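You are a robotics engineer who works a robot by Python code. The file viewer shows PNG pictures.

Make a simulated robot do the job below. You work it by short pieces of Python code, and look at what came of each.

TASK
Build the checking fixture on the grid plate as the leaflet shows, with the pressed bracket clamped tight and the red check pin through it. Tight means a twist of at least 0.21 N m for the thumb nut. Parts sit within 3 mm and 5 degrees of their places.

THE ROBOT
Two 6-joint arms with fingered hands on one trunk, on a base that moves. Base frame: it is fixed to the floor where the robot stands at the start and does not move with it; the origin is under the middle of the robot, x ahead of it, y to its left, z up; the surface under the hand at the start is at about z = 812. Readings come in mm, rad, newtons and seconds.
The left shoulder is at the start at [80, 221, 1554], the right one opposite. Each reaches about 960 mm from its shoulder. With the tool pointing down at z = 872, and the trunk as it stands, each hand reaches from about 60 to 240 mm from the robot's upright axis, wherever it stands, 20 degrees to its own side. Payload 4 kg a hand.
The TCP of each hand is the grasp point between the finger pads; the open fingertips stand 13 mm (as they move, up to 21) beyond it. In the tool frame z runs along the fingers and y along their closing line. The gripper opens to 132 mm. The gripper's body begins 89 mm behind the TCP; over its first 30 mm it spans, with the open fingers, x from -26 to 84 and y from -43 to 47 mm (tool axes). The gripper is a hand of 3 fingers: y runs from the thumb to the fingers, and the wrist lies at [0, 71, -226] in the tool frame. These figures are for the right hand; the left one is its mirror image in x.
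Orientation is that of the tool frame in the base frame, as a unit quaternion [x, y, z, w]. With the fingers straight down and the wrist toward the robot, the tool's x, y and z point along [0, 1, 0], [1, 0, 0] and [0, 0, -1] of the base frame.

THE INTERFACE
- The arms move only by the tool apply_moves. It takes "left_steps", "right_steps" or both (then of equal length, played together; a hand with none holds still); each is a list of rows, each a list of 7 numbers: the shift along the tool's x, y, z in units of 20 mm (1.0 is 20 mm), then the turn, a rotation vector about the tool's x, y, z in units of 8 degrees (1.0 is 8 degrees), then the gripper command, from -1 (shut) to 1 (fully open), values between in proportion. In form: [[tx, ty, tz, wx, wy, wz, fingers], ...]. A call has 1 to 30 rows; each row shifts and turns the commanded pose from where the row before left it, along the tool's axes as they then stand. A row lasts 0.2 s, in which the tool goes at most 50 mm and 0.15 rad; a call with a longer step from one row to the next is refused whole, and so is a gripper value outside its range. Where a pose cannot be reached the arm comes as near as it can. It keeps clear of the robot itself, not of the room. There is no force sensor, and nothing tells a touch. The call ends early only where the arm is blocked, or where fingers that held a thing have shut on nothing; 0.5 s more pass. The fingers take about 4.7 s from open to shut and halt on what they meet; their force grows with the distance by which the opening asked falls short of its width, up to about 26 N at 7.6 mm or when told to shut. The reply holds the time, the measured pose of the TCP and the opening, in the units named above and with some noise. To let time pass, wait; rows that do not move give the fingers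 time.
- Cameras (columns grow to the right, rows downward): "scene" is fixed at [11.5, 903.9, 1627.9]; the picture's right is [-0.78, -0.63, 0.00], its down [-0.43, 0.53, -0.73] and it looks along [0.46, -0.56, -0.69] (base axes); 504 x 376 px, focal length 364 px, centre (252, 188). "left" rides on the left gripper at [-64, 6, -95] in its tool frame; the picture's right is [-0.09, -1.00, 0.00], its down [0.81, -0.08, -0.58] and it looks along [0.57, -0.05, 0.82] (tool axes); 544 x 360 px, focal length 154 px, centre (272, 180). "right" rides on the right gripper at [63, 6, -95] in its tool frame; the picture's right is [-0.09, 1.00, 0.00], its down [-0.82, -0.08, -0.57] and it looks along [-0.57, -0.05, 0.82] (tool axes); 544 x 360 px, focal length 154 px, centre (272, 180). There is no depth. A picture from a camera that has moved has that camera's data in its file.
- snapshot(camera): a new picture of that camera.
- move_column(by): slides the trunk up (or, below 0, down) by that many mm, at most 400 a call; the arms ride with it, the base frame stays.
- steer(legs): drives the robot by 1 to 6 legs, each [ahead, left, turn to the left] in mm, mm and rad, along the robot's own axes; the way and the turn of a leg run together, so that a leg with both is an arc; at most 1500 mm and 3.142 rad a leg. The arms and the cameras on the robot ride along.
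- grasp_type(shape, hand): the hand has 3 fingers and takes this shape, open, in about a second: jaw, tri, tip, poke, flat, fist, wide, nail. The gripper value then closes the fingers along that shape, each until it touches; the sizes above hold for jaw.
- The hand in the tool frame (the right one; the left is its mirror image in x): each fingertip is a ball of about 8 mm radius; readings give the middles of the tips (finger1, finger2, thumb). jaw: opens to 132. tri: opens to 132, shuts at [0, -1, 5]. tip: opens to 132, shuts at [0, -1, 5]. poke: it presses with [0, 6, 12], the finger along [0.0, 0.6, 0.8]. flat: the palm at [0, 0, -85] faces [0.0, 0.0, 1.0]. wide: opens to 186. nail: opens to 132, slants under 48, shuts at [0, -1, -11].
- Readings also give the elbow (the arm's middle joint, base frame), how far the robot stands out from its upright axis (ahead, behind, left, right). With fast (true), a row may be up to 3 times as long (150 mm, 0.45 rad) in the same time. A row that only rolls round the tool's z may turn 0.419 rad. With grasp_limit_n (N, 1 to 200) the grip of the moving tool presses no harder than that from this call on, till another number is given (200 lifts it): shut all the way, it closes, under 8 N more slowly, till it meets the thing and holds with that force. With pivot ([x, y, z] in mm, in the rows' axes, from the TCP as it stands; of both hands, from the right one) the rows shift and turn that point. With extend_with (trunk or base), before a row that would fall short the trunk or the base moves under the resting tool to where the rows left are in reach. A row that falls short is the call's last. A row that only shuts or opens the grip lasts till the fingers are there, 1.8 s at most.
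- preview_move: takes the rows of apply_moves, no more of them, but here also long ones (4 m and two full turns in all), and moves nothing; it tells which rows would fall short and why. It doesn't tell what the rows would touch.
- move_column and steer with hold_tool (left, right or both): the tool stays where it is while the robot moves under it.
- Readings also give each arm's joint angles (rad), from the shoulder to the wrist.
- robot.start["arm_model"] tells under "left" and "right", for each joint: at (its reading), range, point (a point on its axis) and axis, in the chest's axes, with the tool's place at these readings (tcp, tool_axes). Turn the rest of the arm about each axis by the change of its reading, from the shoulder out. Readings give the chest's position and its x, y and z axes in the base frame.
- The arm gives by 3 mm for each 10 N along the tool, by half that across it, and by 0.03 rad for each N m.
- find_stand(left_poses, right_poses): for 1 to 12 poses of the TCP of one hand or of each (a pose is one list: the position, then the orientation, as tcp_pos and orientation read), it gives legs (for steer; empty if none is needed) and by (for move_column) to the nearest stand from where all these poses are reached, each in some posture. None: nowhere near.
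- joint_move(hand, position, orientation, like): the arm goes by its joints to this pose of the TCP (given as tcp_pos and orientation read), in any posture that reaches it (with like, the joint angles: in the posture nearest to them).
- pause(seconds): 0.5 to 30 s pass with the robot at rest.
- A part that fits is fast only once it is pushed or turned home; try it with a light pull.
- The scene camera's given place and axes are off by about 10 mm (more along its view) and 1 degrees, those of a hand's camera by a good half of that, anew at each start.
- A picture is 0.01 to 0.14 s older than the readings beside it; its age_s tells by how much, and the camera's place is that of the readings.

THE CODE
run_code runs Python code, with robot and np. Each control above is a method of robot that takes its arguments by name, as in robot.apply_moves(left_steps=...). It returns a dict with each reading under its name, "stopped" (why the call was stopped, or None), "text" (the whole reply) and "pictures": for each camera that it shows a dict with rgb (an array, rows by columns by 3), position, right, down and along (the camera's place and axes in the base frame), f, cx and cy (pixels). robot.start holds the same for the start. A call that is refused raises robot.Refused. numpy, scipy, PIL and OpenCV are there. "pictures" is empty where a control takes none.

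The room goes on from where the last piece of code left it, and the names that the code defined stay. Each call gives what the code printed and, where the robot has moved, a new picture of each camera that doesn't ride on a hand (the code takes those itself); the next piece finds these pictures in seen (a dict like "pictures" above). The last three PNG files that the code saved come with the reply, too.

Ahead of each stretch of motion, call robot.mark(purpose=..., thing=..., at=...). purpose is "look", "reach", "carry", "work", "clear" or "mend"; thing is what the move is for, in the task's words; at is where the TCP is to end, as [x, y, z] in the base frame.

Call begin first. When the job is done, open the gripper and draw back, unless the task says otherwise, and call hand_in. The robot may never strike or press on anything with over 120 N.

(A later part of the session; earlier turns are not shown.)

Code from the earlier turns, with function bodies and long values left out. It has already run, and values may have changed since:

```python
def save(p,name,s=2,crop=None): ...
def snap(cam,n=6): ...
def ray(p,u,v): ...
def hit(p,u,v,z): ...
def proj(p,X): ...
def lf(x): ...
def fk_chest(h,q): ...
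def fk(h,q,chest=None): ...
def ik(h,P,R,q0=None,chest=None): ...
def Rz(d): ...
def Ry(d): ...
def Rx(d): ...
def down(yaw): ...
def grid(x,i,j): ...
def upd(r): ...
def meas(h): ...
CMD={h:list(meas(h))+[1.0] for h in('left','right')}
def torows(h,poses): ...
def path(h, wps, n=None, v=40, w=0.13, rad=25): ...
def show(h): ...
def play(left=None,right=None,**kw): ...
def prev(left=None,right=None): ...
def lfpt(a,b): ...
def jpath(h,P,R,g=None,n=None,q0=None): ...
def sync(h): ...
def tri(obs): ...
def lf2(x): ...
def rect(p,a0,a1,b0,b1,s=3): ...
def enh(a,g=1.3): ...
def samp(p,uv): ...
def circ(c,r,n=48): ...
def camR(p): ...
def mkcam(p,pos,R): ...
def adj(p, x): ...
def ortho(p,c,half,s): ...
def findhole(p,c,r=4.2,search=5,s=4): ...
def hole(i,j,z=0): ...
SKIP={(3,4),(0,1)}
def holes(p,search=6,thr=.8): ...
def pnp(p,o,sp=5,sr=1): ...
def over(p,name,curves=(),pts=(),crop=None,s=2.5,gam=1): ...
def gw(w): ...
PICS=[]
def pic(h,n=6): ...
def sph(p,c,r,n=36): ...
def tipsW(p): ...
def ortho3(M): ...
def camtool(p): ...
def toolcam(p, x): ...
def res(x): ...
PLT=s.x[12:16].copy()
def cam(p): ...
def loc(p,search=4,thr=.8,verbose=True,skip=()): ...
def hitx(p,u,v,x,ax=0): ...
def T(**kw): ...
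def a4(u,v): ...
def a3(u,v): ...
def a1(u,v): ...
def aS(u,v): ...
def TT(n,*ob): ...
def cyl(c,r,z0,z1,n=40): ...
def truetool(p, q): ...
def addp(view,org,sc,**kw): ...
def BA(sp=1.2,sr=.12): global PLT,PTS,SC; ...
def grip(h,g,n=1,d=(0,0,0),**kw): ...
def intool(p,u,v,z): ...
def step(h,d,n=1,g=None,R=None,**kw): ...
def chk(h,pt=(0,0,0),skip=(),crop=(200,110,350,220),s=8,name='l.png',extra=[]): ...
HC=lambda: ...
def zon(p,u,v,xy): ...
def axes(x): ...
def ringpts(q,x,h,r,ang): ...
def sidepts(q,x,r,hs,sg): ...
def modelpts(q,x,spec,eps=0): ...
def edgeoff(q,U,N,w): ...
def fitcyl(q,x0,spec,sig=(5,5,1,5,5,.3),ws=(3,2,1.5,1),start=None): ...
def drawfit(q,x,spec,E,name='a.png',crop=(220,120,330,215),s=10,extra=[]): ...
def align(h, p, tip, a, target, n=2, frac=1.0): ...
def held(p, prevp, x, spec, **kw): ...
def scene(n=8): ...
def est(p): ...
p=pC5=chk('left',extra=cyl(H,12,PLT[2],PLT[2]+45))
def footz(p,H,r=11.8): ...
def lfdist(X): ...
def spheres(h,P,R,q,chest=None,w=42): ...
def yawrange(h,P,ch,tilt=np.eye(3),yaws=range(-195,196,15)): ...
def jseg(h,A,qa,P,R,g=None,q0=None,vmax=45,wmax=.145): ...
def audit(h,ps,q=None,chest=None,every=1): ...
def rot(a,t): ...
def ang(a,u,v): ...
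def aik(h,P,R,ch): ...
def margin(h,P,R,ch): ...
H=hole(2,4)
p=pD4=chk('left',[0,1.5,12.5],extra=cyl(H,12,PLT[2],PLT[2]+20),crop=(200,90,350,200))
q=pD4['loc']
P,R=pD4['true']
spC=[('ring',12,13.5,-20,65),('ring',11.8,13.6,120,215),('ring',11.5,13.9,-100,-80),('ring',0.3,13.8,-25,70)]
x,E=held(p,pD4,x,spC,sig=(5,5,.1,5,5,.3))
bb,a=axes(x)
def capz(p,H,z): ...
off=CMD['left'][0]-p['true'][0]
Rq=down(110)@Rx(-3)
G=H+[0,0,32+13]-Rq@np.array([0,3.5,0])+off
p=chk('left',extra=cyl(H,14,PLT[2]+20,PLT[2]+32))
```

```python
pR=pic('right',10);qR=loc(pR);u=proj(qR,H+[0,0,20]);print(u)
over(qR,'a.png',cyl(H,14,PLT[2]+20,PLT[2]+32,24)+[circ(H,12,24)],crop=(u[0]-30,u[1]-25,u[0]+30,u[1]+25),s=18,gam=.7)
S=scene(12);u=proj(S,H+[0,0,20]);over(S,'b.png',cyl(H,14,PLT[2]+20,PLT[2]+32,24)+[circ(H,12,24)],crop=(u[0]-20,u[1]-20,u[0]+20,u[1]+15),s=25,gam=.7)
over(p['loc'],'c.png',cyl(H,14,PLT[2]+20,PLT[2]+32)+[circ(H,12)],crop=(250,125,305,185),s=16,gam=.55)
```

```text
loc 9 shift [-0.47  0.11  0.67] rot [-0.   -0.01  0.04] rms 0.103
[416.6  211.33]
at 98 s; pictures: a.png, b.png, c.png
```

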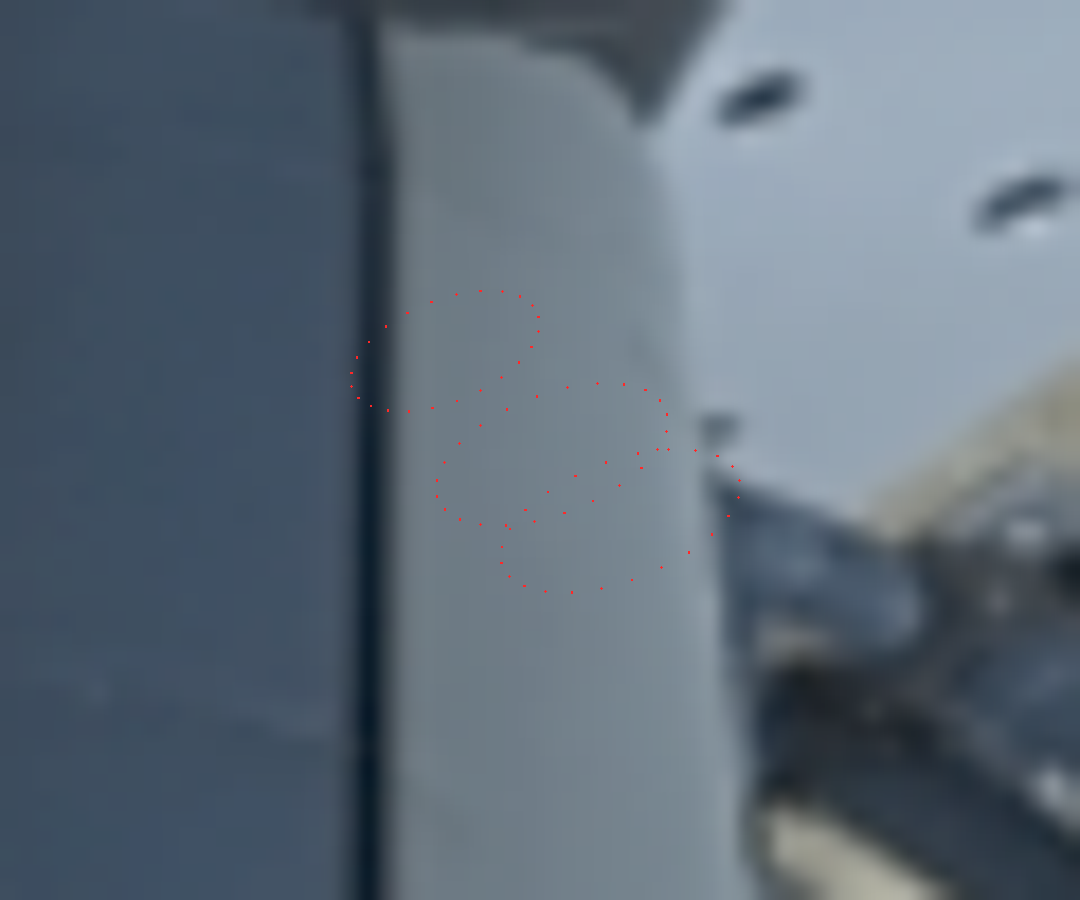

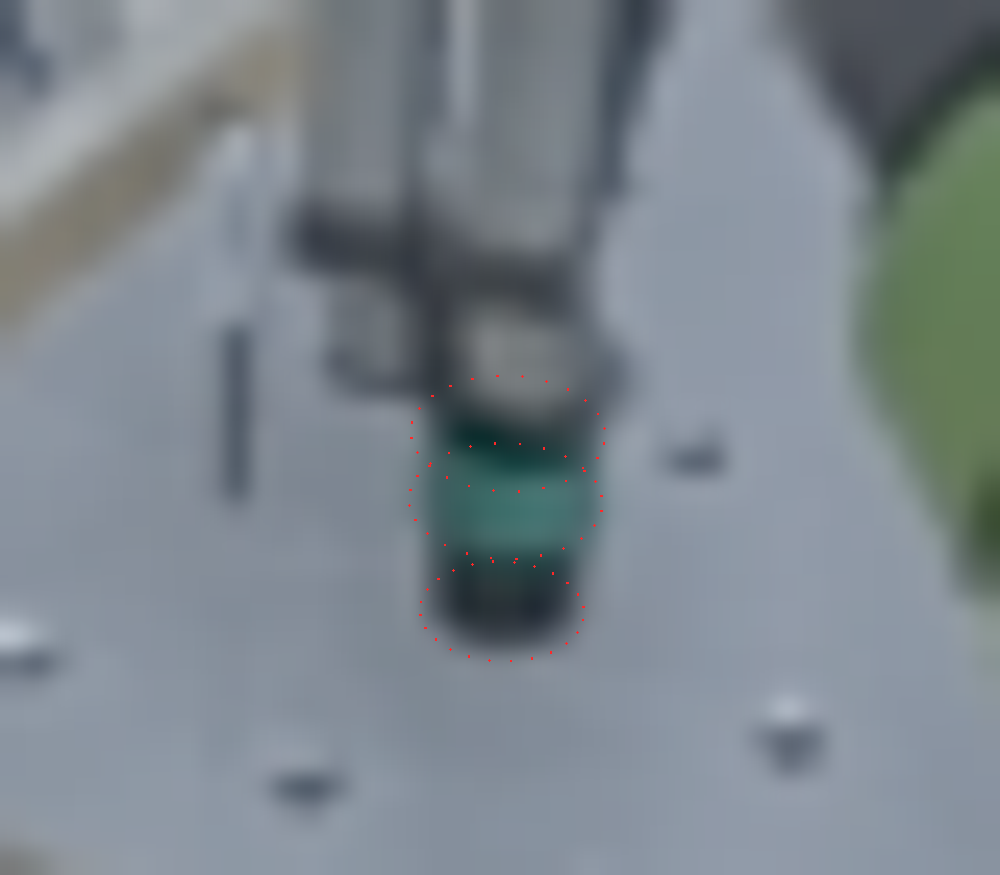

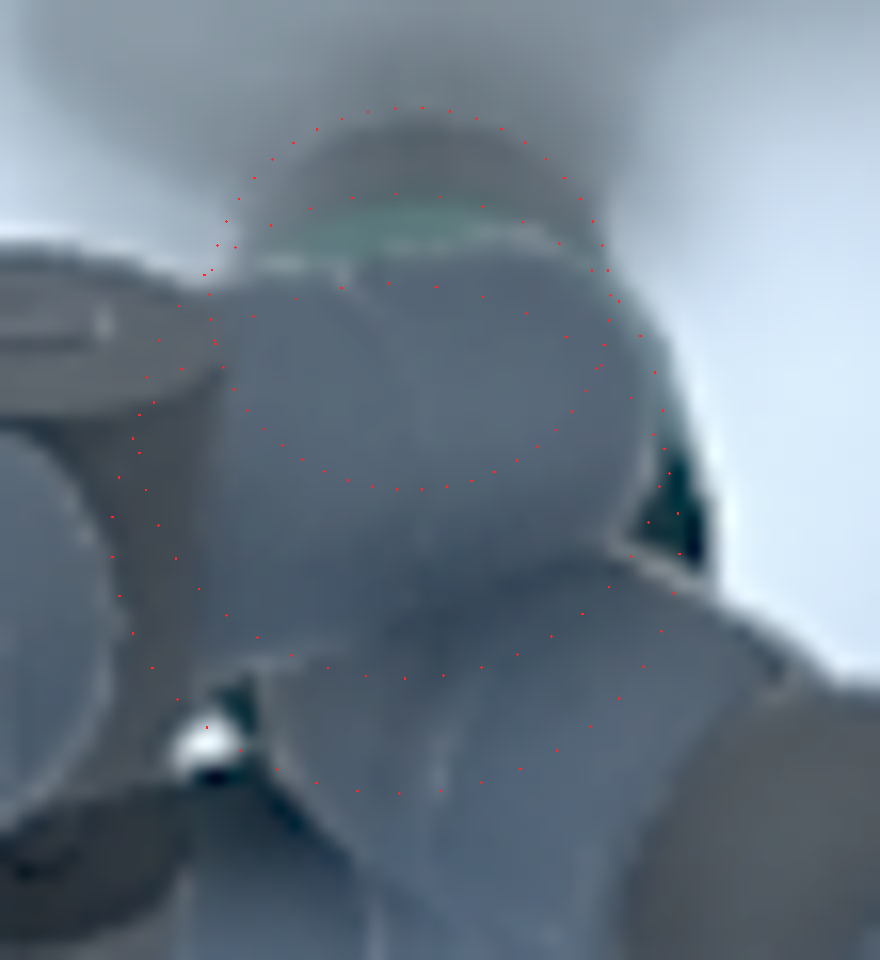

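```python
r=play(path('left',[(G+[0,0,5],None,None,6)]));r=grip('left',gw(38),2)
p=pD6=chk('left',extra=cyl(H,14,PLT[2]+20,PLT[2]+32)+[circ(H,12)],crop=(240,120,315,190),s=14);print(capz(p,H,20),footz(p,H))
spF=[('ring',12,13.5,-70,70),('ring',11.8,13.7,100,260),('ring',0.3,13.9,-70,70)]
x,E=fitcyl(p['loc'],H+[0,0,20],spF,sig=(.3,.3,5,5,5,.3));print(x-np.r_[H,0,0,0]);drawfit(p['loc'],x,spF,E)
```

```text
left tcp [654.6  51.3 871. ] err [ 1.48 -0.76 -1.57] rot err [ 0.01  0.06 -0.19] w 0.4 q [-0.435, -0.047, 0.0, 1.881, 0.45, -1.367, 2.37] chest [228.8, 38.7, 1423.9] t 99.1
left tcp [654.6  51.4 870.9] err [ 1.48 -0.66 -1.67] rot err [-0.01  0.17 -0.19] w 39.5 q [-0.435, -0.047, 0.0, 1.881, 0.45, -1.365, 2.37] chest [228.9, 38.8, 1424.0] t 100.3
loc 13 shift [-0.32 -0.79 -1.78] rot [ 0.05 -0.03  0.04] rms 0.098
true [652.99  52.32 870.13] true-cmd [-0.13  0.26 -2.44] pt [652.99  52.32 870.13] tips [[-12.0, 27.9, 6.0], [12.1, 28.1, 4.5], [0.3, -28.9, 4.0]]
[0.61, 1.07] 0.4974893386882263
[ 0.06 -0.17 21.53  1.72 -0.82  0.12]
at 100 s; pictures: scene, l.png, a.png
```

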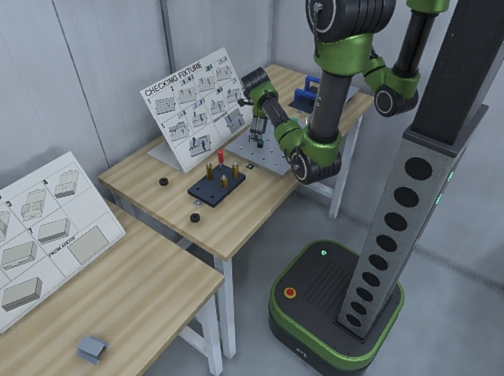

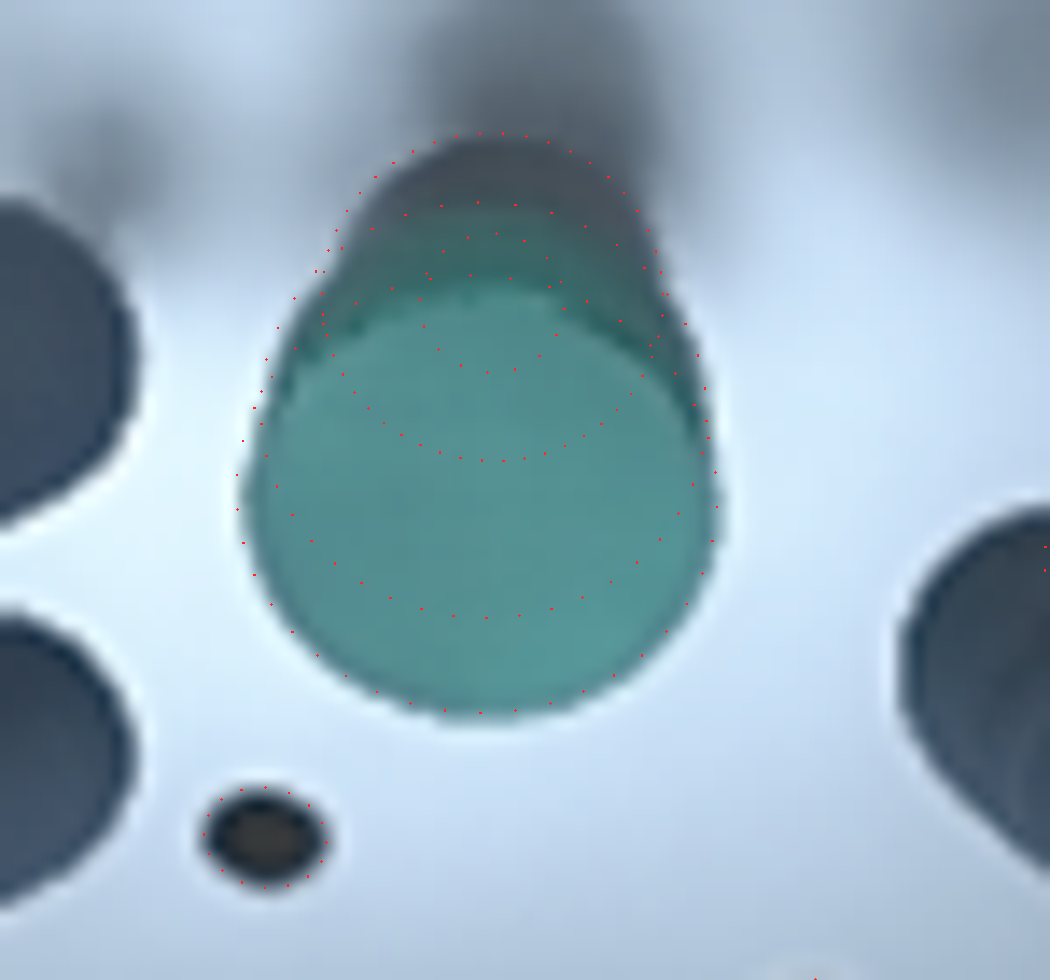

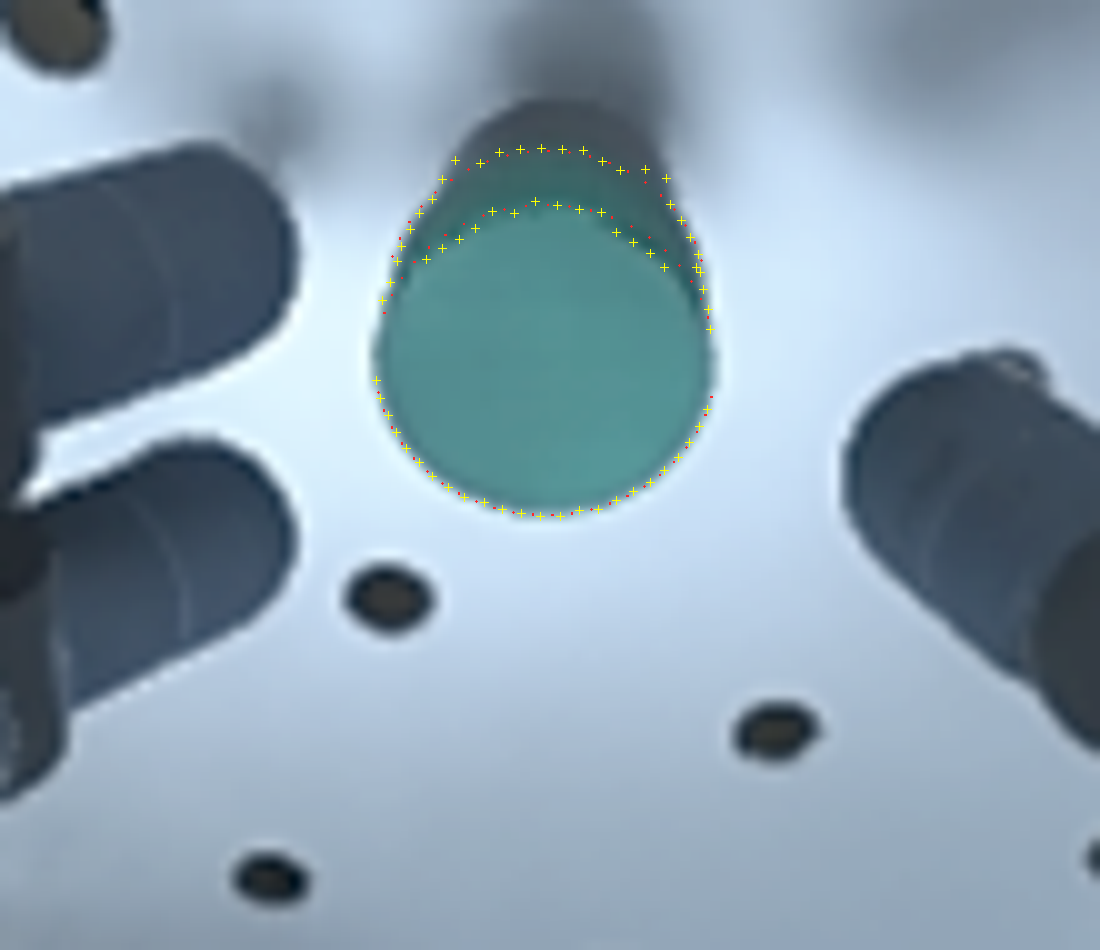

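```python
off=CMD['left'][0]-pD6['true'][0];Rq=down(110)@Rx(-2);G=H+[0,0,20+10.5]-Rq@np.array([0,1,0])+off
r=play(path('left',[(G,Rq,None,8)]));r=grip('left',-1,1)
r=step('left',[0,0,5],2);p=chk('left',extra=cyl(H,14,PLT[2]+20,PLT[2]+32)+[circ(H,12)],crop=(240,120,315,190),s=14);print(capz(p,H,24),footz(p,H+[0,0,2.5])+2.5)
```

```text
left tcp [653.9  54.6 854.1] err [1.45 0.73 0.02] rot err [ 0.03  0.35 -0.07] w 38.2 q [-0.422, -0.065, 0.0, 1.845, 0.476, -1.314, 2.334] chest [228.9, 38.8, 1424.0] t 101.5
left tcp [654.8  54.8 851.8] err [ 2.35  0.93 -2.28] rot err [ 0.03  0.35 -0.07] w 20.3 q [-0.421, -0.065, 0.0, 1.841, 0.476, -1.312, 2.33] chest [229.1, 38.8, 1424.0] t 103.0
left tcp [653.1  52.6 857.1] err [ 0.65 -1.27 -1.98] rot err [ 0.03  0.35 -0.07] w 20.3 q [-0.422, -0.065, 0.0, 1.857, 0.473, -1.325, 2.339] chest [229.1, 38.8, 1424.0] t 103.8
loc 13 shift [-0.34  0.24 -1.8 ] rot [ 0.03 -0.02 -0.  ] rms 0.108
true [651.43  54.04 856.88] true-cmd [-1.02  0.18 -2.2 ] pt [651.43  54.04 856.88] tips [[-12.7, 15.8, 4.0], [12.4, 17.5, 4.8], [0.0, -16.7, 2.6]]
[5.0, 4.61] -0.4633260199118343
at 104 s; pictures: scene, l.png
```

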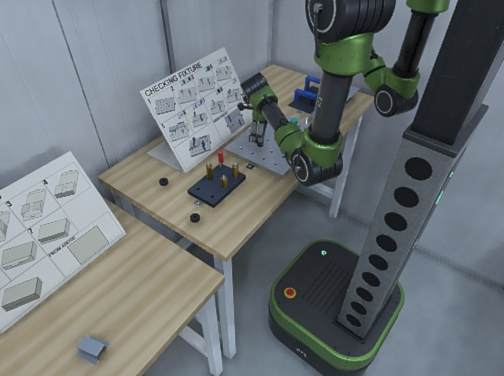

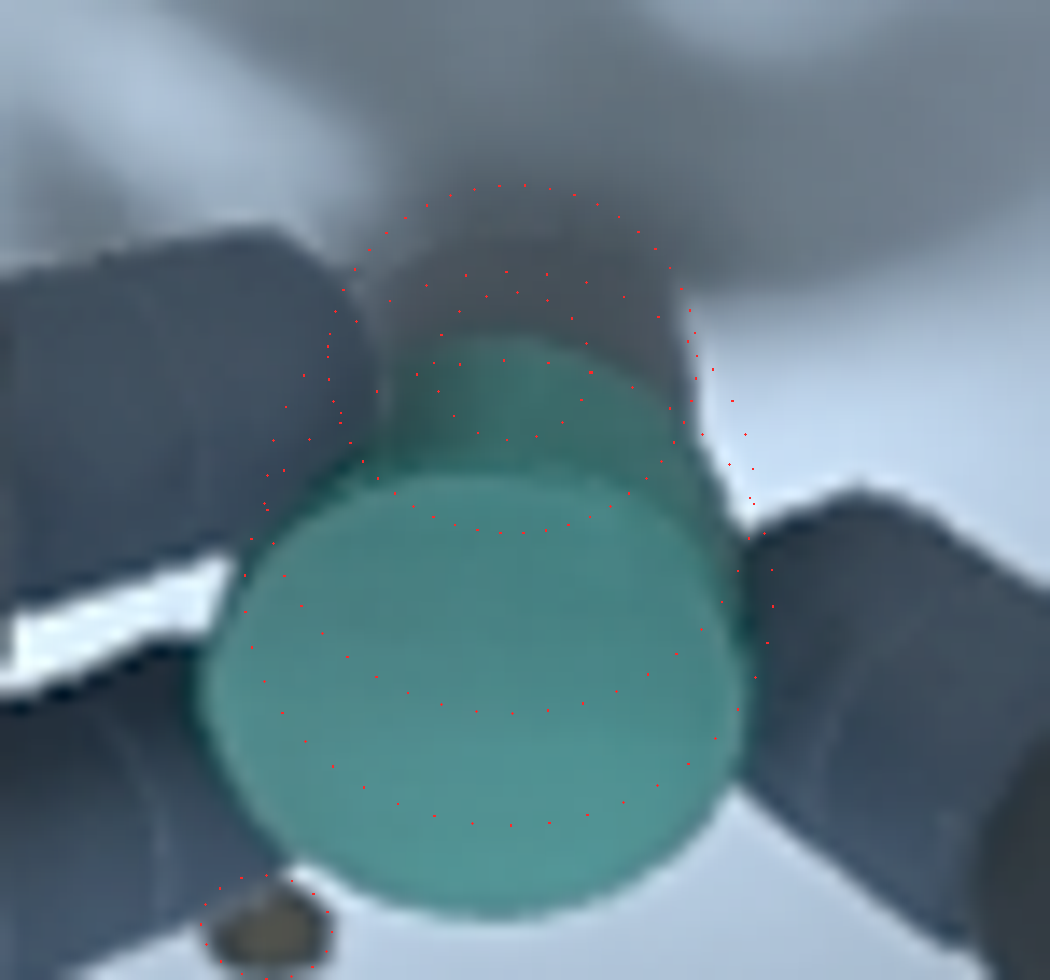

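```python
r=step('left',[1,-.3,-8.5],3)
robot.mark(purpose='clear',thing='the green cap on the short rest',at=[652.,54.,925.])
r=grip('left',gw(38),2,d=(0,0,3));p=chk('left',extra=cyl(H,14,PLT[2]+20,PLT[2]+32)+[circ(H,12)],crop=(240,120,315,190),s=12,name='a.png');print(capz(p,H,20),footz(p,H))
ZR=819.3;RG=down(135)
SL=np.array([611.2,292.6,ZR]);G=SL+[0,0,20]-RG@np.array([0,2,0])+[0,0,2.3]
robot.mark(purpose='reach',thing='the short brass locator',at=list(map(float,G)))
P=CMD['left'][0]
pl=path('left',[(P+[0,0,30],None,None,20),([P[0]-8,P[1]+15,915],None,None),([P[0]-25,P[1]+80,935],None,None),([G[0],G[1]-35,930],RG,gw(34)),([G[0],G[1],895],None,None),(G,None,None,20)]);prev(pl)
r=play(pl);p=pS0=pic('left');q=est(p);print(p['true'][0])
over(q,'l.png',cyl(SL,10,ZR,ZR+32)+cyl([670.1,297.4],10,ZR,ZR+57)+[circ([606.8,353,ZR],5.2),circ([666.3,357.2,ZR],5.2)],crop=(150,70,410,260),s=6,gam=.7)
```

```text
left tcp [654.7  53.7 850.8] err [1.25 0.13 0.22] rot err [ 0.05  0.24 -0.07] w 20.3 q [-0.419, -0.063, 0.0, 1.838, 0.478, -1.309, 2.327] chest [228.9, 38.7, 1424.0] t 104.6
left tcp [654.5  55.7 852.1] err [ 1.05  2.13 -1.48] rot err [-0.06  0.22 -0.07] w 33.7 q [-0.419, -0.063, 0.0, 1.841, 0.478, -1.314, 2.328] chest [228.8, 38.7, 1424.0] t 105.5
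loc 12 shift [-2.5  -0.48 -1.57] rot [0.   0.02 0.02] rms 0.104
true [652.61  54.75 851.86] true-cmd [-0.84  1.18 -1.72] pt [652.61  54.75 851.86] tips [[-11.6, 24.2, 5.2], [11.9, 24.4, 4.9], [-0.2, -24.9, 2.9]]
[0.39, 1.64] 0.24728775036433742
every row is in reach
left fingertips at the last pose, as now bent (base frame): [[605.0, 316.0, 835.0], [588.0, 300.0, 835.0], [632.0, 272.0, 837.0]]
left tcp [613.7 291.5 839.8] err [ 1.09  0.31 -1.8 ] rot err [-0.03  0.36 -0.08] w 33.7 q [0.311, -0.298, 0.0, 2.011, 0.618, -1.389, 2.037] chest [228.5, 38.0, 1423.9] t 108.5
[613.89 292.31 839.81]
at 108 s; pictures: scene, a.png, l.png
```

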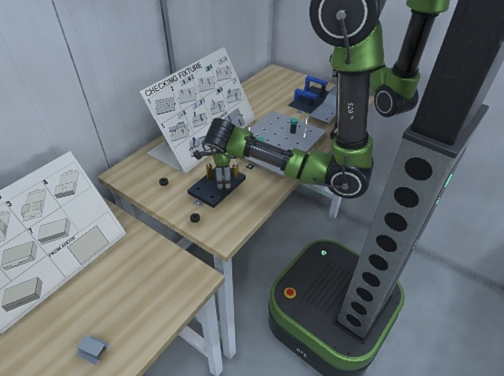

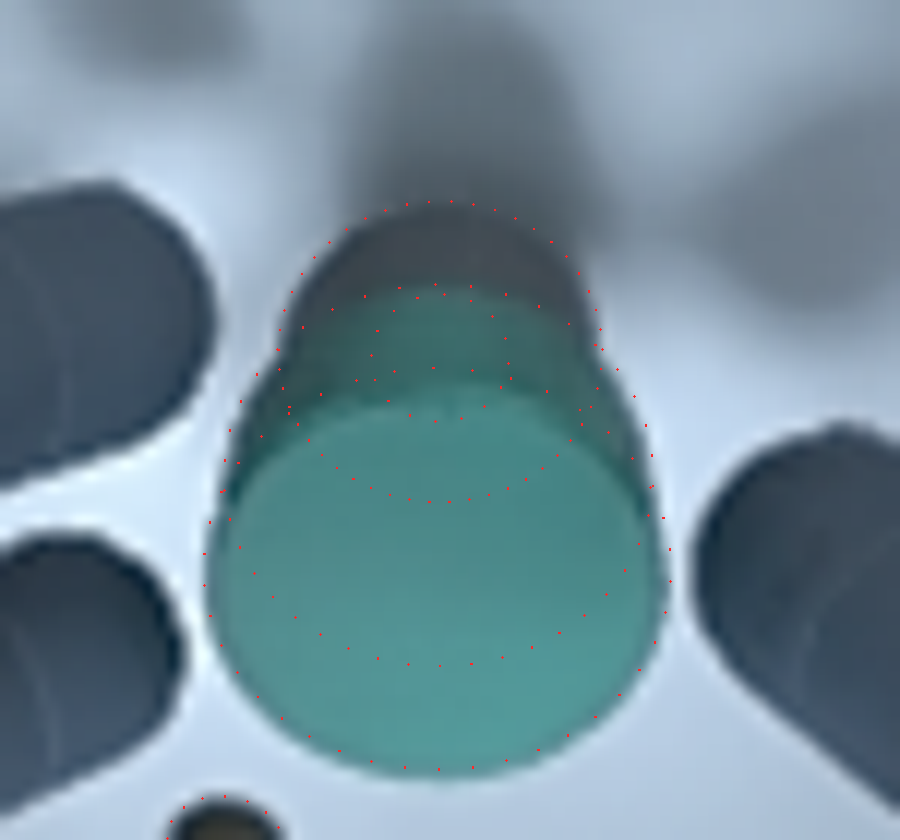

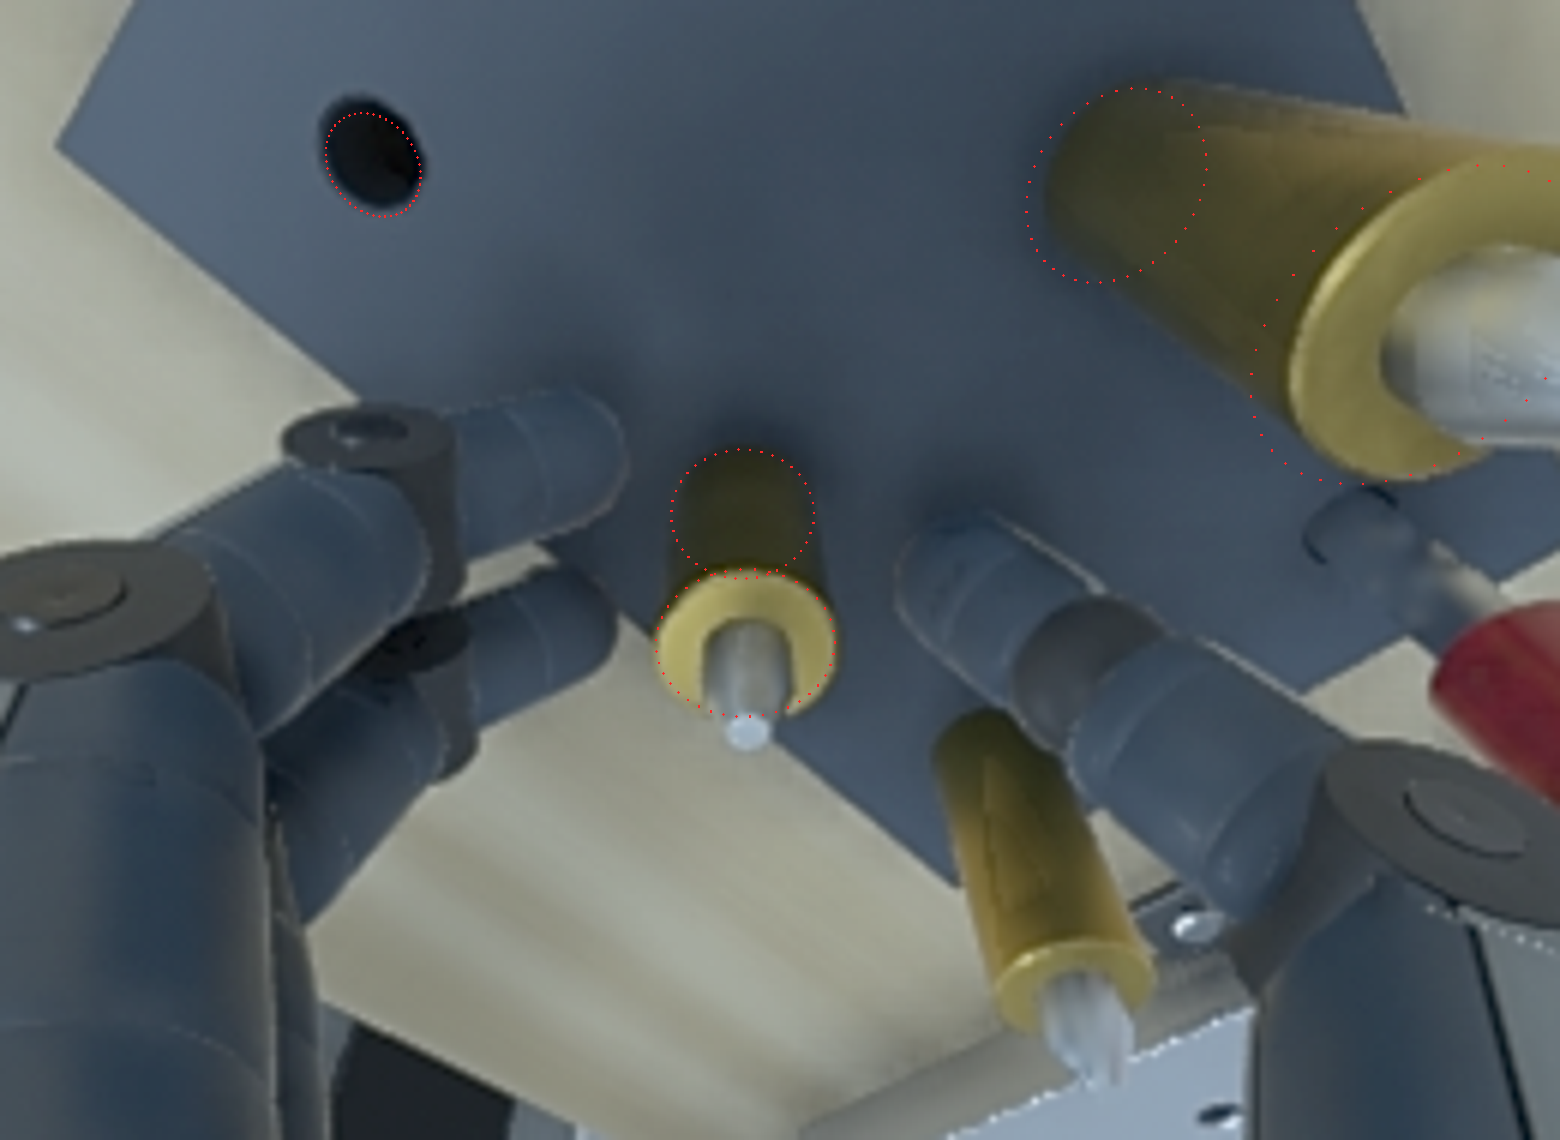

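```python
r=grip('left',-1,1,d=(-.8,-.8,0));pS1=pic('left');print(pS1['tips'])
RP=down(115);H=hole(1,5);E_=H-RP@np.array([0,2,0])+[0,0,19+14.5+8]+[.3,-.4,2.3]
robot.mark(purpose='carry',thing='the short brass locator',at=[float(E_[0]),float(E_[1]),840.])
P=CMD['left'][0]
pl=path('left',[(P+[0,0,24],None,None,10),(P+[0,0,70],None,None,30),([P[0]-15,P[1]-30,940],None,None),([E_[0]-5,E_[1]+70,935],RP,None),([E_[0],E_[1],895],None,None),(E_,None,None,20)]);prev(pl)
r=play(pl);pS2=chk('left',[0,2,33.5],[(1,5)]);print(H)
def spL(h): return [('ring',h-.3,9.9,-135,135),('ring',0.2,9.9,0,80),('side',10,2,h-2,1),('side',10,h-10,h-2,-1),('ring',h+14,2.1,-180,180)]
q=pS2['loc'];P,R=pS2['true']
for zz in(17.5,19,20.5):
    x,E=fitcyl(q,P+R@np.array([0,2,zz]),spL(32),sig=(5,5,.1,5,5,.3),ws=(4,3,2,1.5,1));bb,a=axes(x);print(x,'tool',R.T@(bb-P),'peg',bb-14.5*a-H)
drawfit(q,x,spL(32),E)
```

```text
left tcp [613.5 289.6 840. ] err [ 1.69 -0.79 -1.6 ] rot err [ 0.02  0.26 -0.08] w 15.5 q [0.305, -0.302, 0.0, 2.014, 0.618, -1.386, 2.04] chest [228.4, 37.9, 1423.9] t 109.3
[[-11.2  15.5   4.8]
 [ 11.8  16.4   4.4]
 [  0.  -16.3   3.4]]
every row is in reach
left fingertips at the last pose, as now bent (base frame): [[605.0, 118.0, 858.0], [584.0, 108.0, 859.0], [608.0, 84.0, 859.0]]
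left tcp [600.9 100.6 864.9] err [ 1.07  1.27 -0.08] rot err [ 0.    0.   -0.04] w 11.8 q [-0.349, -0.269, 0.0, 2.059, 0.49, -1.29, 2.344] chest [228.4, 37.8, 1423.9] t 112.2
loc 10 shift [-1.06 -1.12 -1.05] rot [ 0.01 -0.05  0.01] rms 0.085
true [598.35  99.7  864.18] true-cmd [-1.48  0.38 -0.8 ] pt [597.48 101.53 830.68] tips [[-12.4, 14.0, 5.2], [11.1, 12.4, 5.2], [-0.2, -12.4, 3.4]]
[598.69 101.54 821.18]
[598.78 102.8  846.68  -2.47   4.63  -0.09] tool [-1.71  2.61 17.5 ] peg [ 0.72  0.09 11.06]
[598.23 102.47 845.18  -3.08   4.49   0.05] tool [-1.07  2.55 19.  ] peg [ 0.32 -0.2   9.57]
[597.62 102.11 843.68  -3.49   4.34   0.21] tool [-0.36  2.47 20.5 ] peg [-0.18 -0.53  8.07]
at 112 s; pictures: scene, l.png, a.png
```

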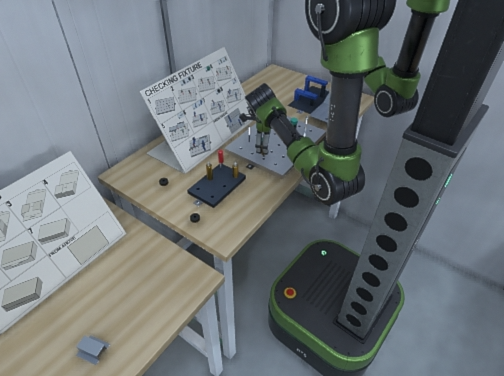

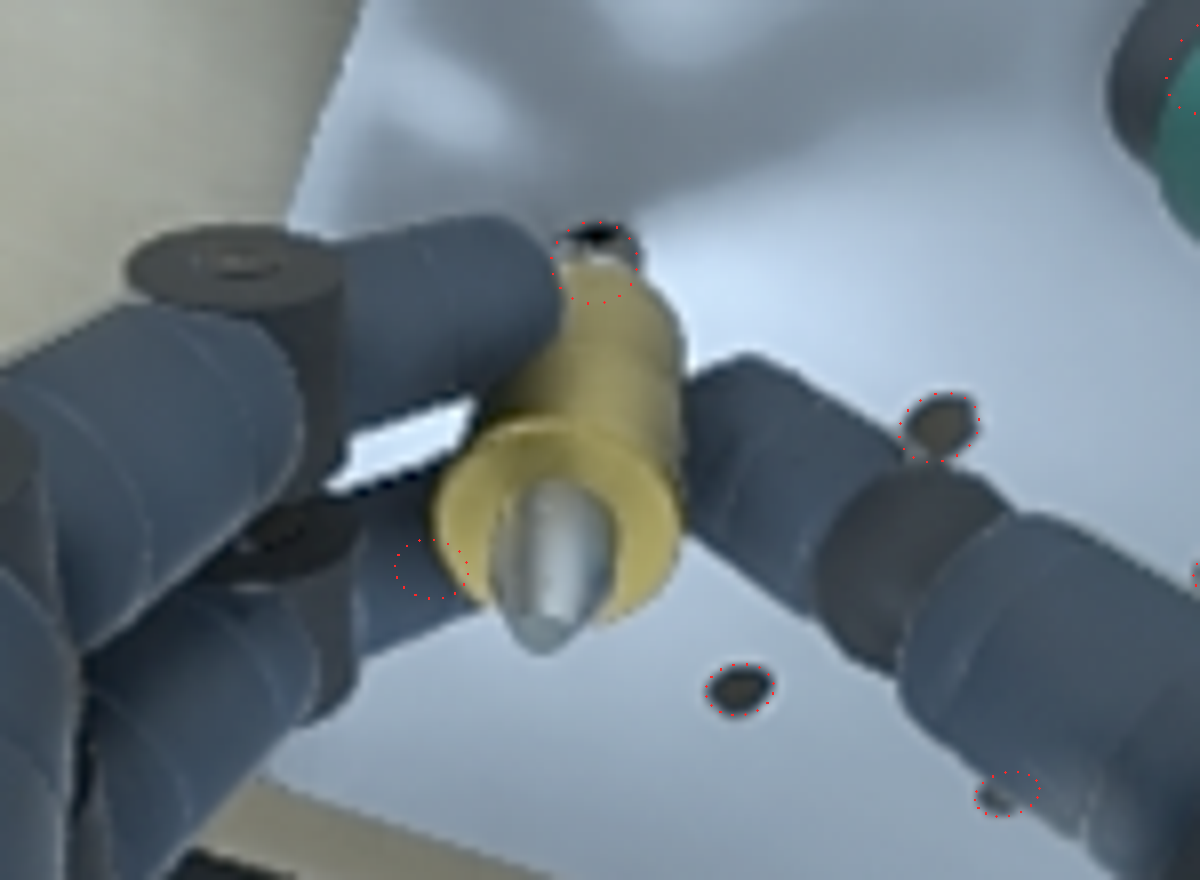

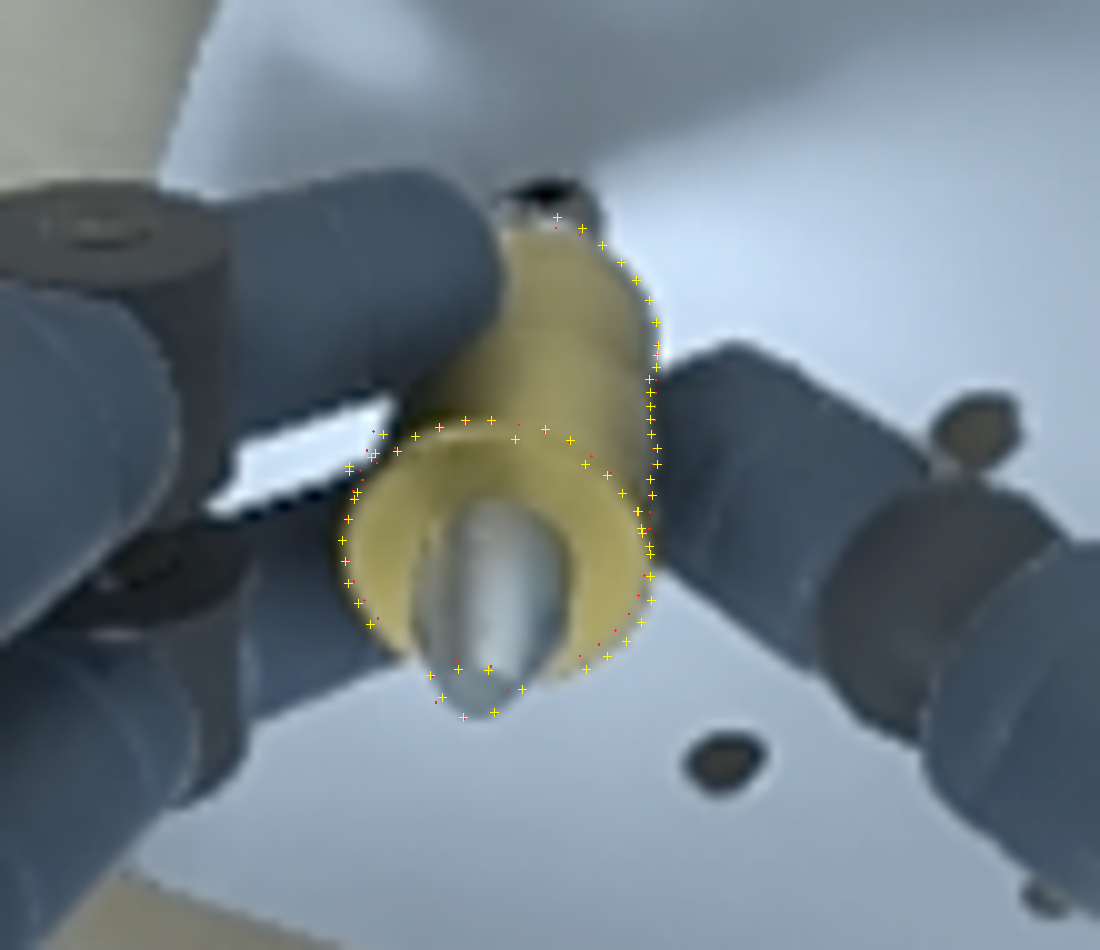

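```python
def spL(h): return [('ring',h-.3,9.9,-135,135),('ring',0.2,9.9,0,80),('side',10,2,h-2,1),('side',10,h-10,h-2,-1)]
x,E=fitcyl(q,P+R@np.array([0,2,19]),spL(32),sig=(5,5,.1,8,8,.3),start=x[:5]);bb,a=axes(x);print(x,bb-14.5*a-H)
r=align('left',pS2,bb-14.5*a,a,H+[0,0,-1],3)
p=pS3=chk('left',skip=[(1,5)]);x,E=held(p,pS2,x,spL(32),sig=(5,5,.1,5,5,.3));bb,a=axes(x);print(x,'peg-hole',bb-14.5*a-H)
```

```text
[598.07 102.66 845.18  -4.11   3.23   0.3 ] [0.42 0.3  9.56]
left tcp [603.6  97.6 853.3] err [ 1.81  0.45 -0.91] rot err [0.13 0.39 0.21] w 11.8 q [-0.372, -0.204, 0.0, 1.986, 0.447, -1.354, 2.398] chest [228.8, 37.5, 1423.9] t 113.1
loc 9 shift [-1.89 -0.64 -1.18] rot [-0.   -0.04  0.05] rms 0.125
true [600.95  97.68 852.49] true-cmd [-0.84  0.53 -1.72] pt [600.95  97.68 852.49] tips [[-12.4, 14.0, 5.2], [11.2, 13.0, 4.0], [-0.2, -12.4, 3.4]]
[599.02 101.74 833.76   1.01  -0.26   0.38] peg-hole [ 0.08  0.26 -1.91]
at 113 s; pictures: scene, l.png
```

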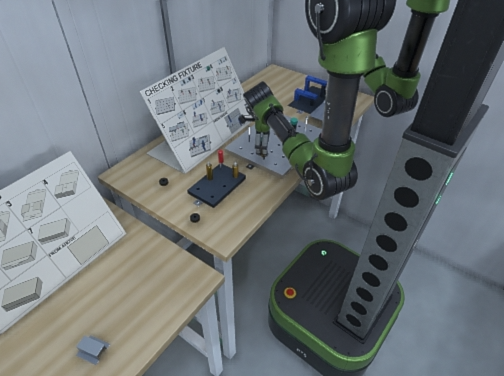

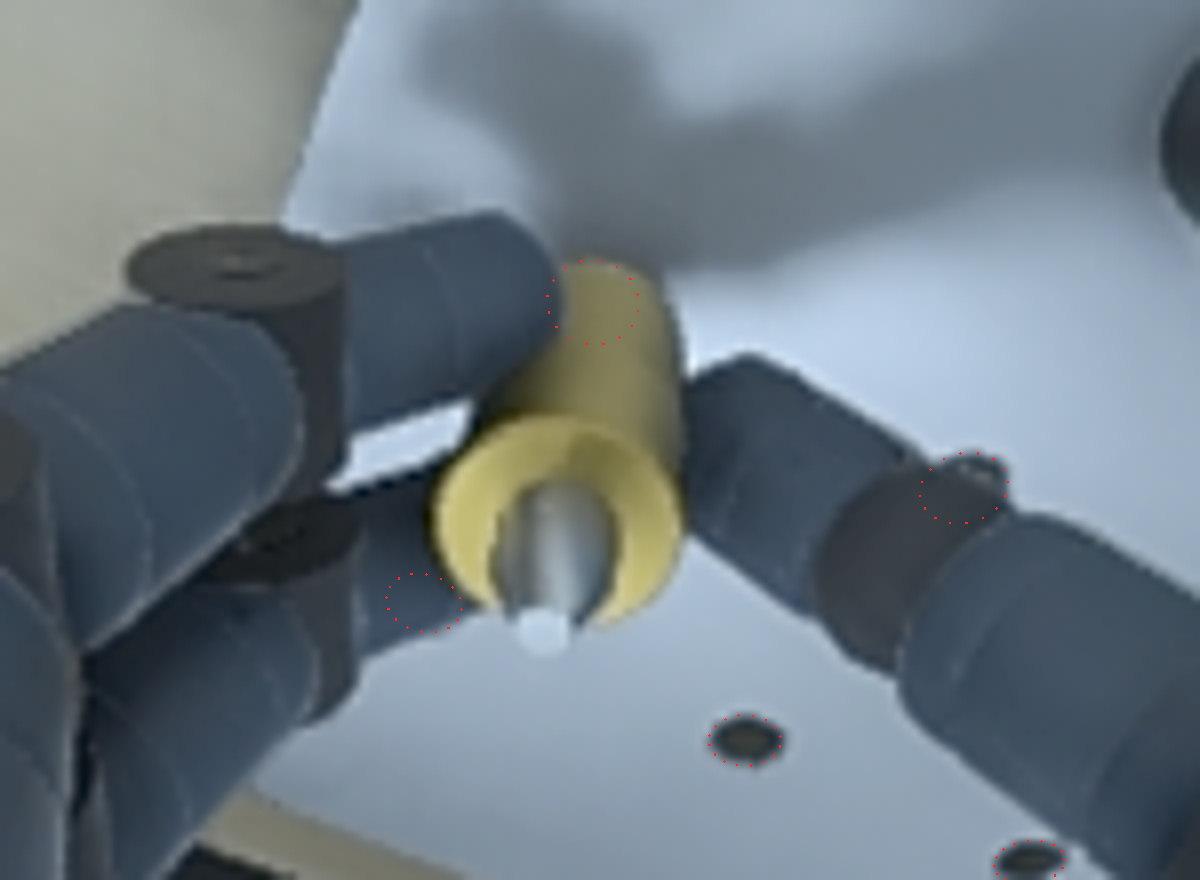

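```python
robot.mark(purpose='work',thing='press the short brass locator home',at=[601.,98.,839.])
r=step('left',[0,-.1,-12.6-6],6);p=chk('left',skip=[(1,5)],extra=cyl(H,10,PLT[2],PLT[2]+32));x,E=held(p,pS3,x,spL(32),sig=(5,5,.1,5,5,.3));bb,a=axes(x);print(x,'base-hole',bb-H)
```

```text
left tcp [602.   97.2 839.9] err [0.21 0.15 4.29] rot err [-0.02  0.01  0.1 ] w 13.0 q [-0.377, -0.208, 0.0, 1.946, 0.449, -1.312, 2.382] chest [226.9, 39.6, 1423.9] t 114.6
loc 7 shift [-0.62 -0.96 -1.05] rot [ 0.07 -0.03 -0.07] rms 0.089
true [599.82  96.71 838.95] true-cmd [-1.98 -0.34  3.34] pt [599.82  96.71 838.95] tips [[-12.4, 14.0, 5.2], [11.2, 13.0, 4.0], [0.3, -11.3, 2.4]]
[597.28 102.1  820.22  -0.89  -3.47   0.44] base-hole [-1.41  0.56 -0.96]
at 115 s; pictures: scene, l.png
```

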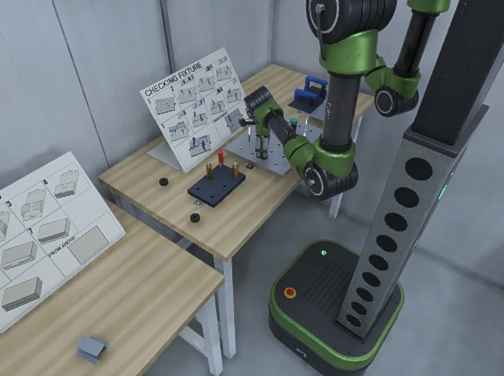

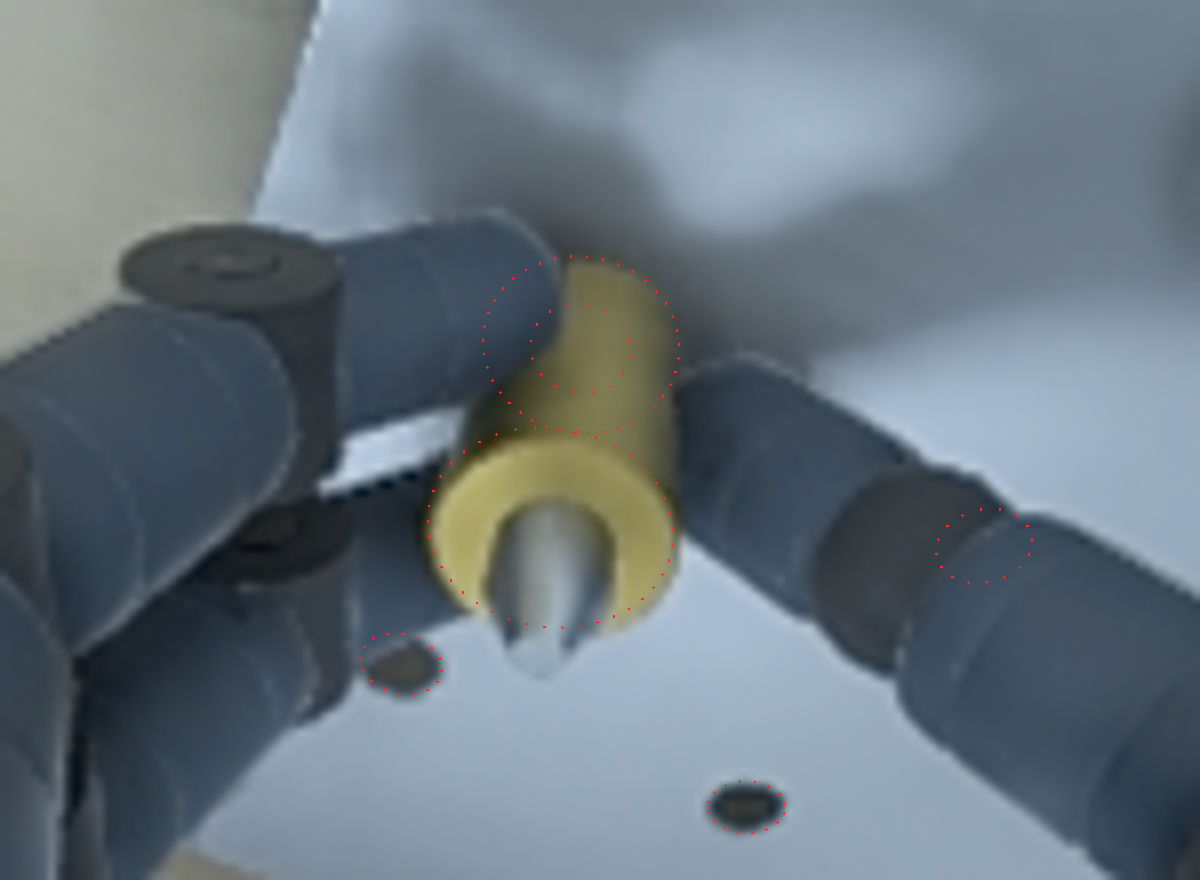

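```python
robot.mark(purpose='clear',thing='the short brass locator',at=[601.,98.,925.])
r=grip('left',gw(34),2,d=(0.5,0,4.5));p=chk('left',skip=[(1,5)],extra=cyl(H,10,PLT[2],PLT[2]+32),name='a.png',s=6);SKIP.add((1,5))
TL=np.array([670.1,296.8,ZR]);G=TL+[0,0,27]-RG@np.array([0,2,0])+[-.8,-.3,1.8]
robot.mark(purpose='reach',thing='the tall brass locator',at=list(map(float,G)))
P=CMD['left'][0]
pl=path('left',[(P+[0,0,45],None,None,22),([P[0]+3,P[1]+15,920],None,None),([P[0]+25,P[1]+70,938],None,None),([G[0]-10,G[1]-25,935],RG,gw(34)),([G[0],G[1],912],None,None),(G,None,None,20)]);prev(pl)
r=play(pl);p=pL0=pic('left');q=est(p);print(p['true'][0])
x,E=fitcyl(q,TL+[0,0,.7],[('ring',56.7,9.9,-135,135),('ring',0.2,9.9,-70,70),('side',10,2,55,1),('side',10,2,55,-1)],sig=(5,5,.1,.5,.5,.3),ws=(5,3,2,1));print(x,p['true'][1].T@(x[:3]-p['true'][0]))
over(q,'l.png',cyl(TL,10,ZR,ZR+57)+[circ([606.8,353,ZR],5.2),circ([666.3,357.2,ZR],5.2),circ(SL,5.2)],crop=(150,70,410,260),s=5,gam=.7)
```

```text
left tcp [604.2  95.7 838.6] err [ 1.91 -1.35 -1.51] rot err [-0.1   0.35 -0.  ] w 30.8 q [-0.374, -0.206, 0.0, 1.946, 0.452, -1.314, 2.381] chest [228.9, 39.0, 1423.8] t 115.6
loc 8 shift [-1.83 -0.46 -0.79] rot [ 0.08 -0.03 -0.  ] rms 0.154
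true [601.85  96.73 838.4 ] true-cmd [-0.44 -0.32 -1.71] pt [601.85  96.73 838.4 ] tips [[-11.5, 23.9, 5.2], [11.7, 23.5, 5.4], [0.6, -22.9, 3.5]]
every row is in reach
left fingertips at the last pose, as now bent (base frame): [[663.0, 320.0, 841.0], [646.0, 303.0, 841.0], [688.0, 278.0, 842.0]]
left tcp [672.6 294.2 846.2] err [ 1.89 -0.89 -1.9 ] rot err [-0.13  0.32 -0.08] w 35.2 q [0.267, -0.145, 0.0, 1.899, 0.602, -1.398, 2.096] chest [228.6, 39.1, 1424.1] t 118.5
[672.53 294.52 846.59]
[672.34 296.28 820.01  -0.39  -0.09  -0.01] [-1.22  1.34 26.58]
at 118 s; pictures: scene, a.png, l.png
```

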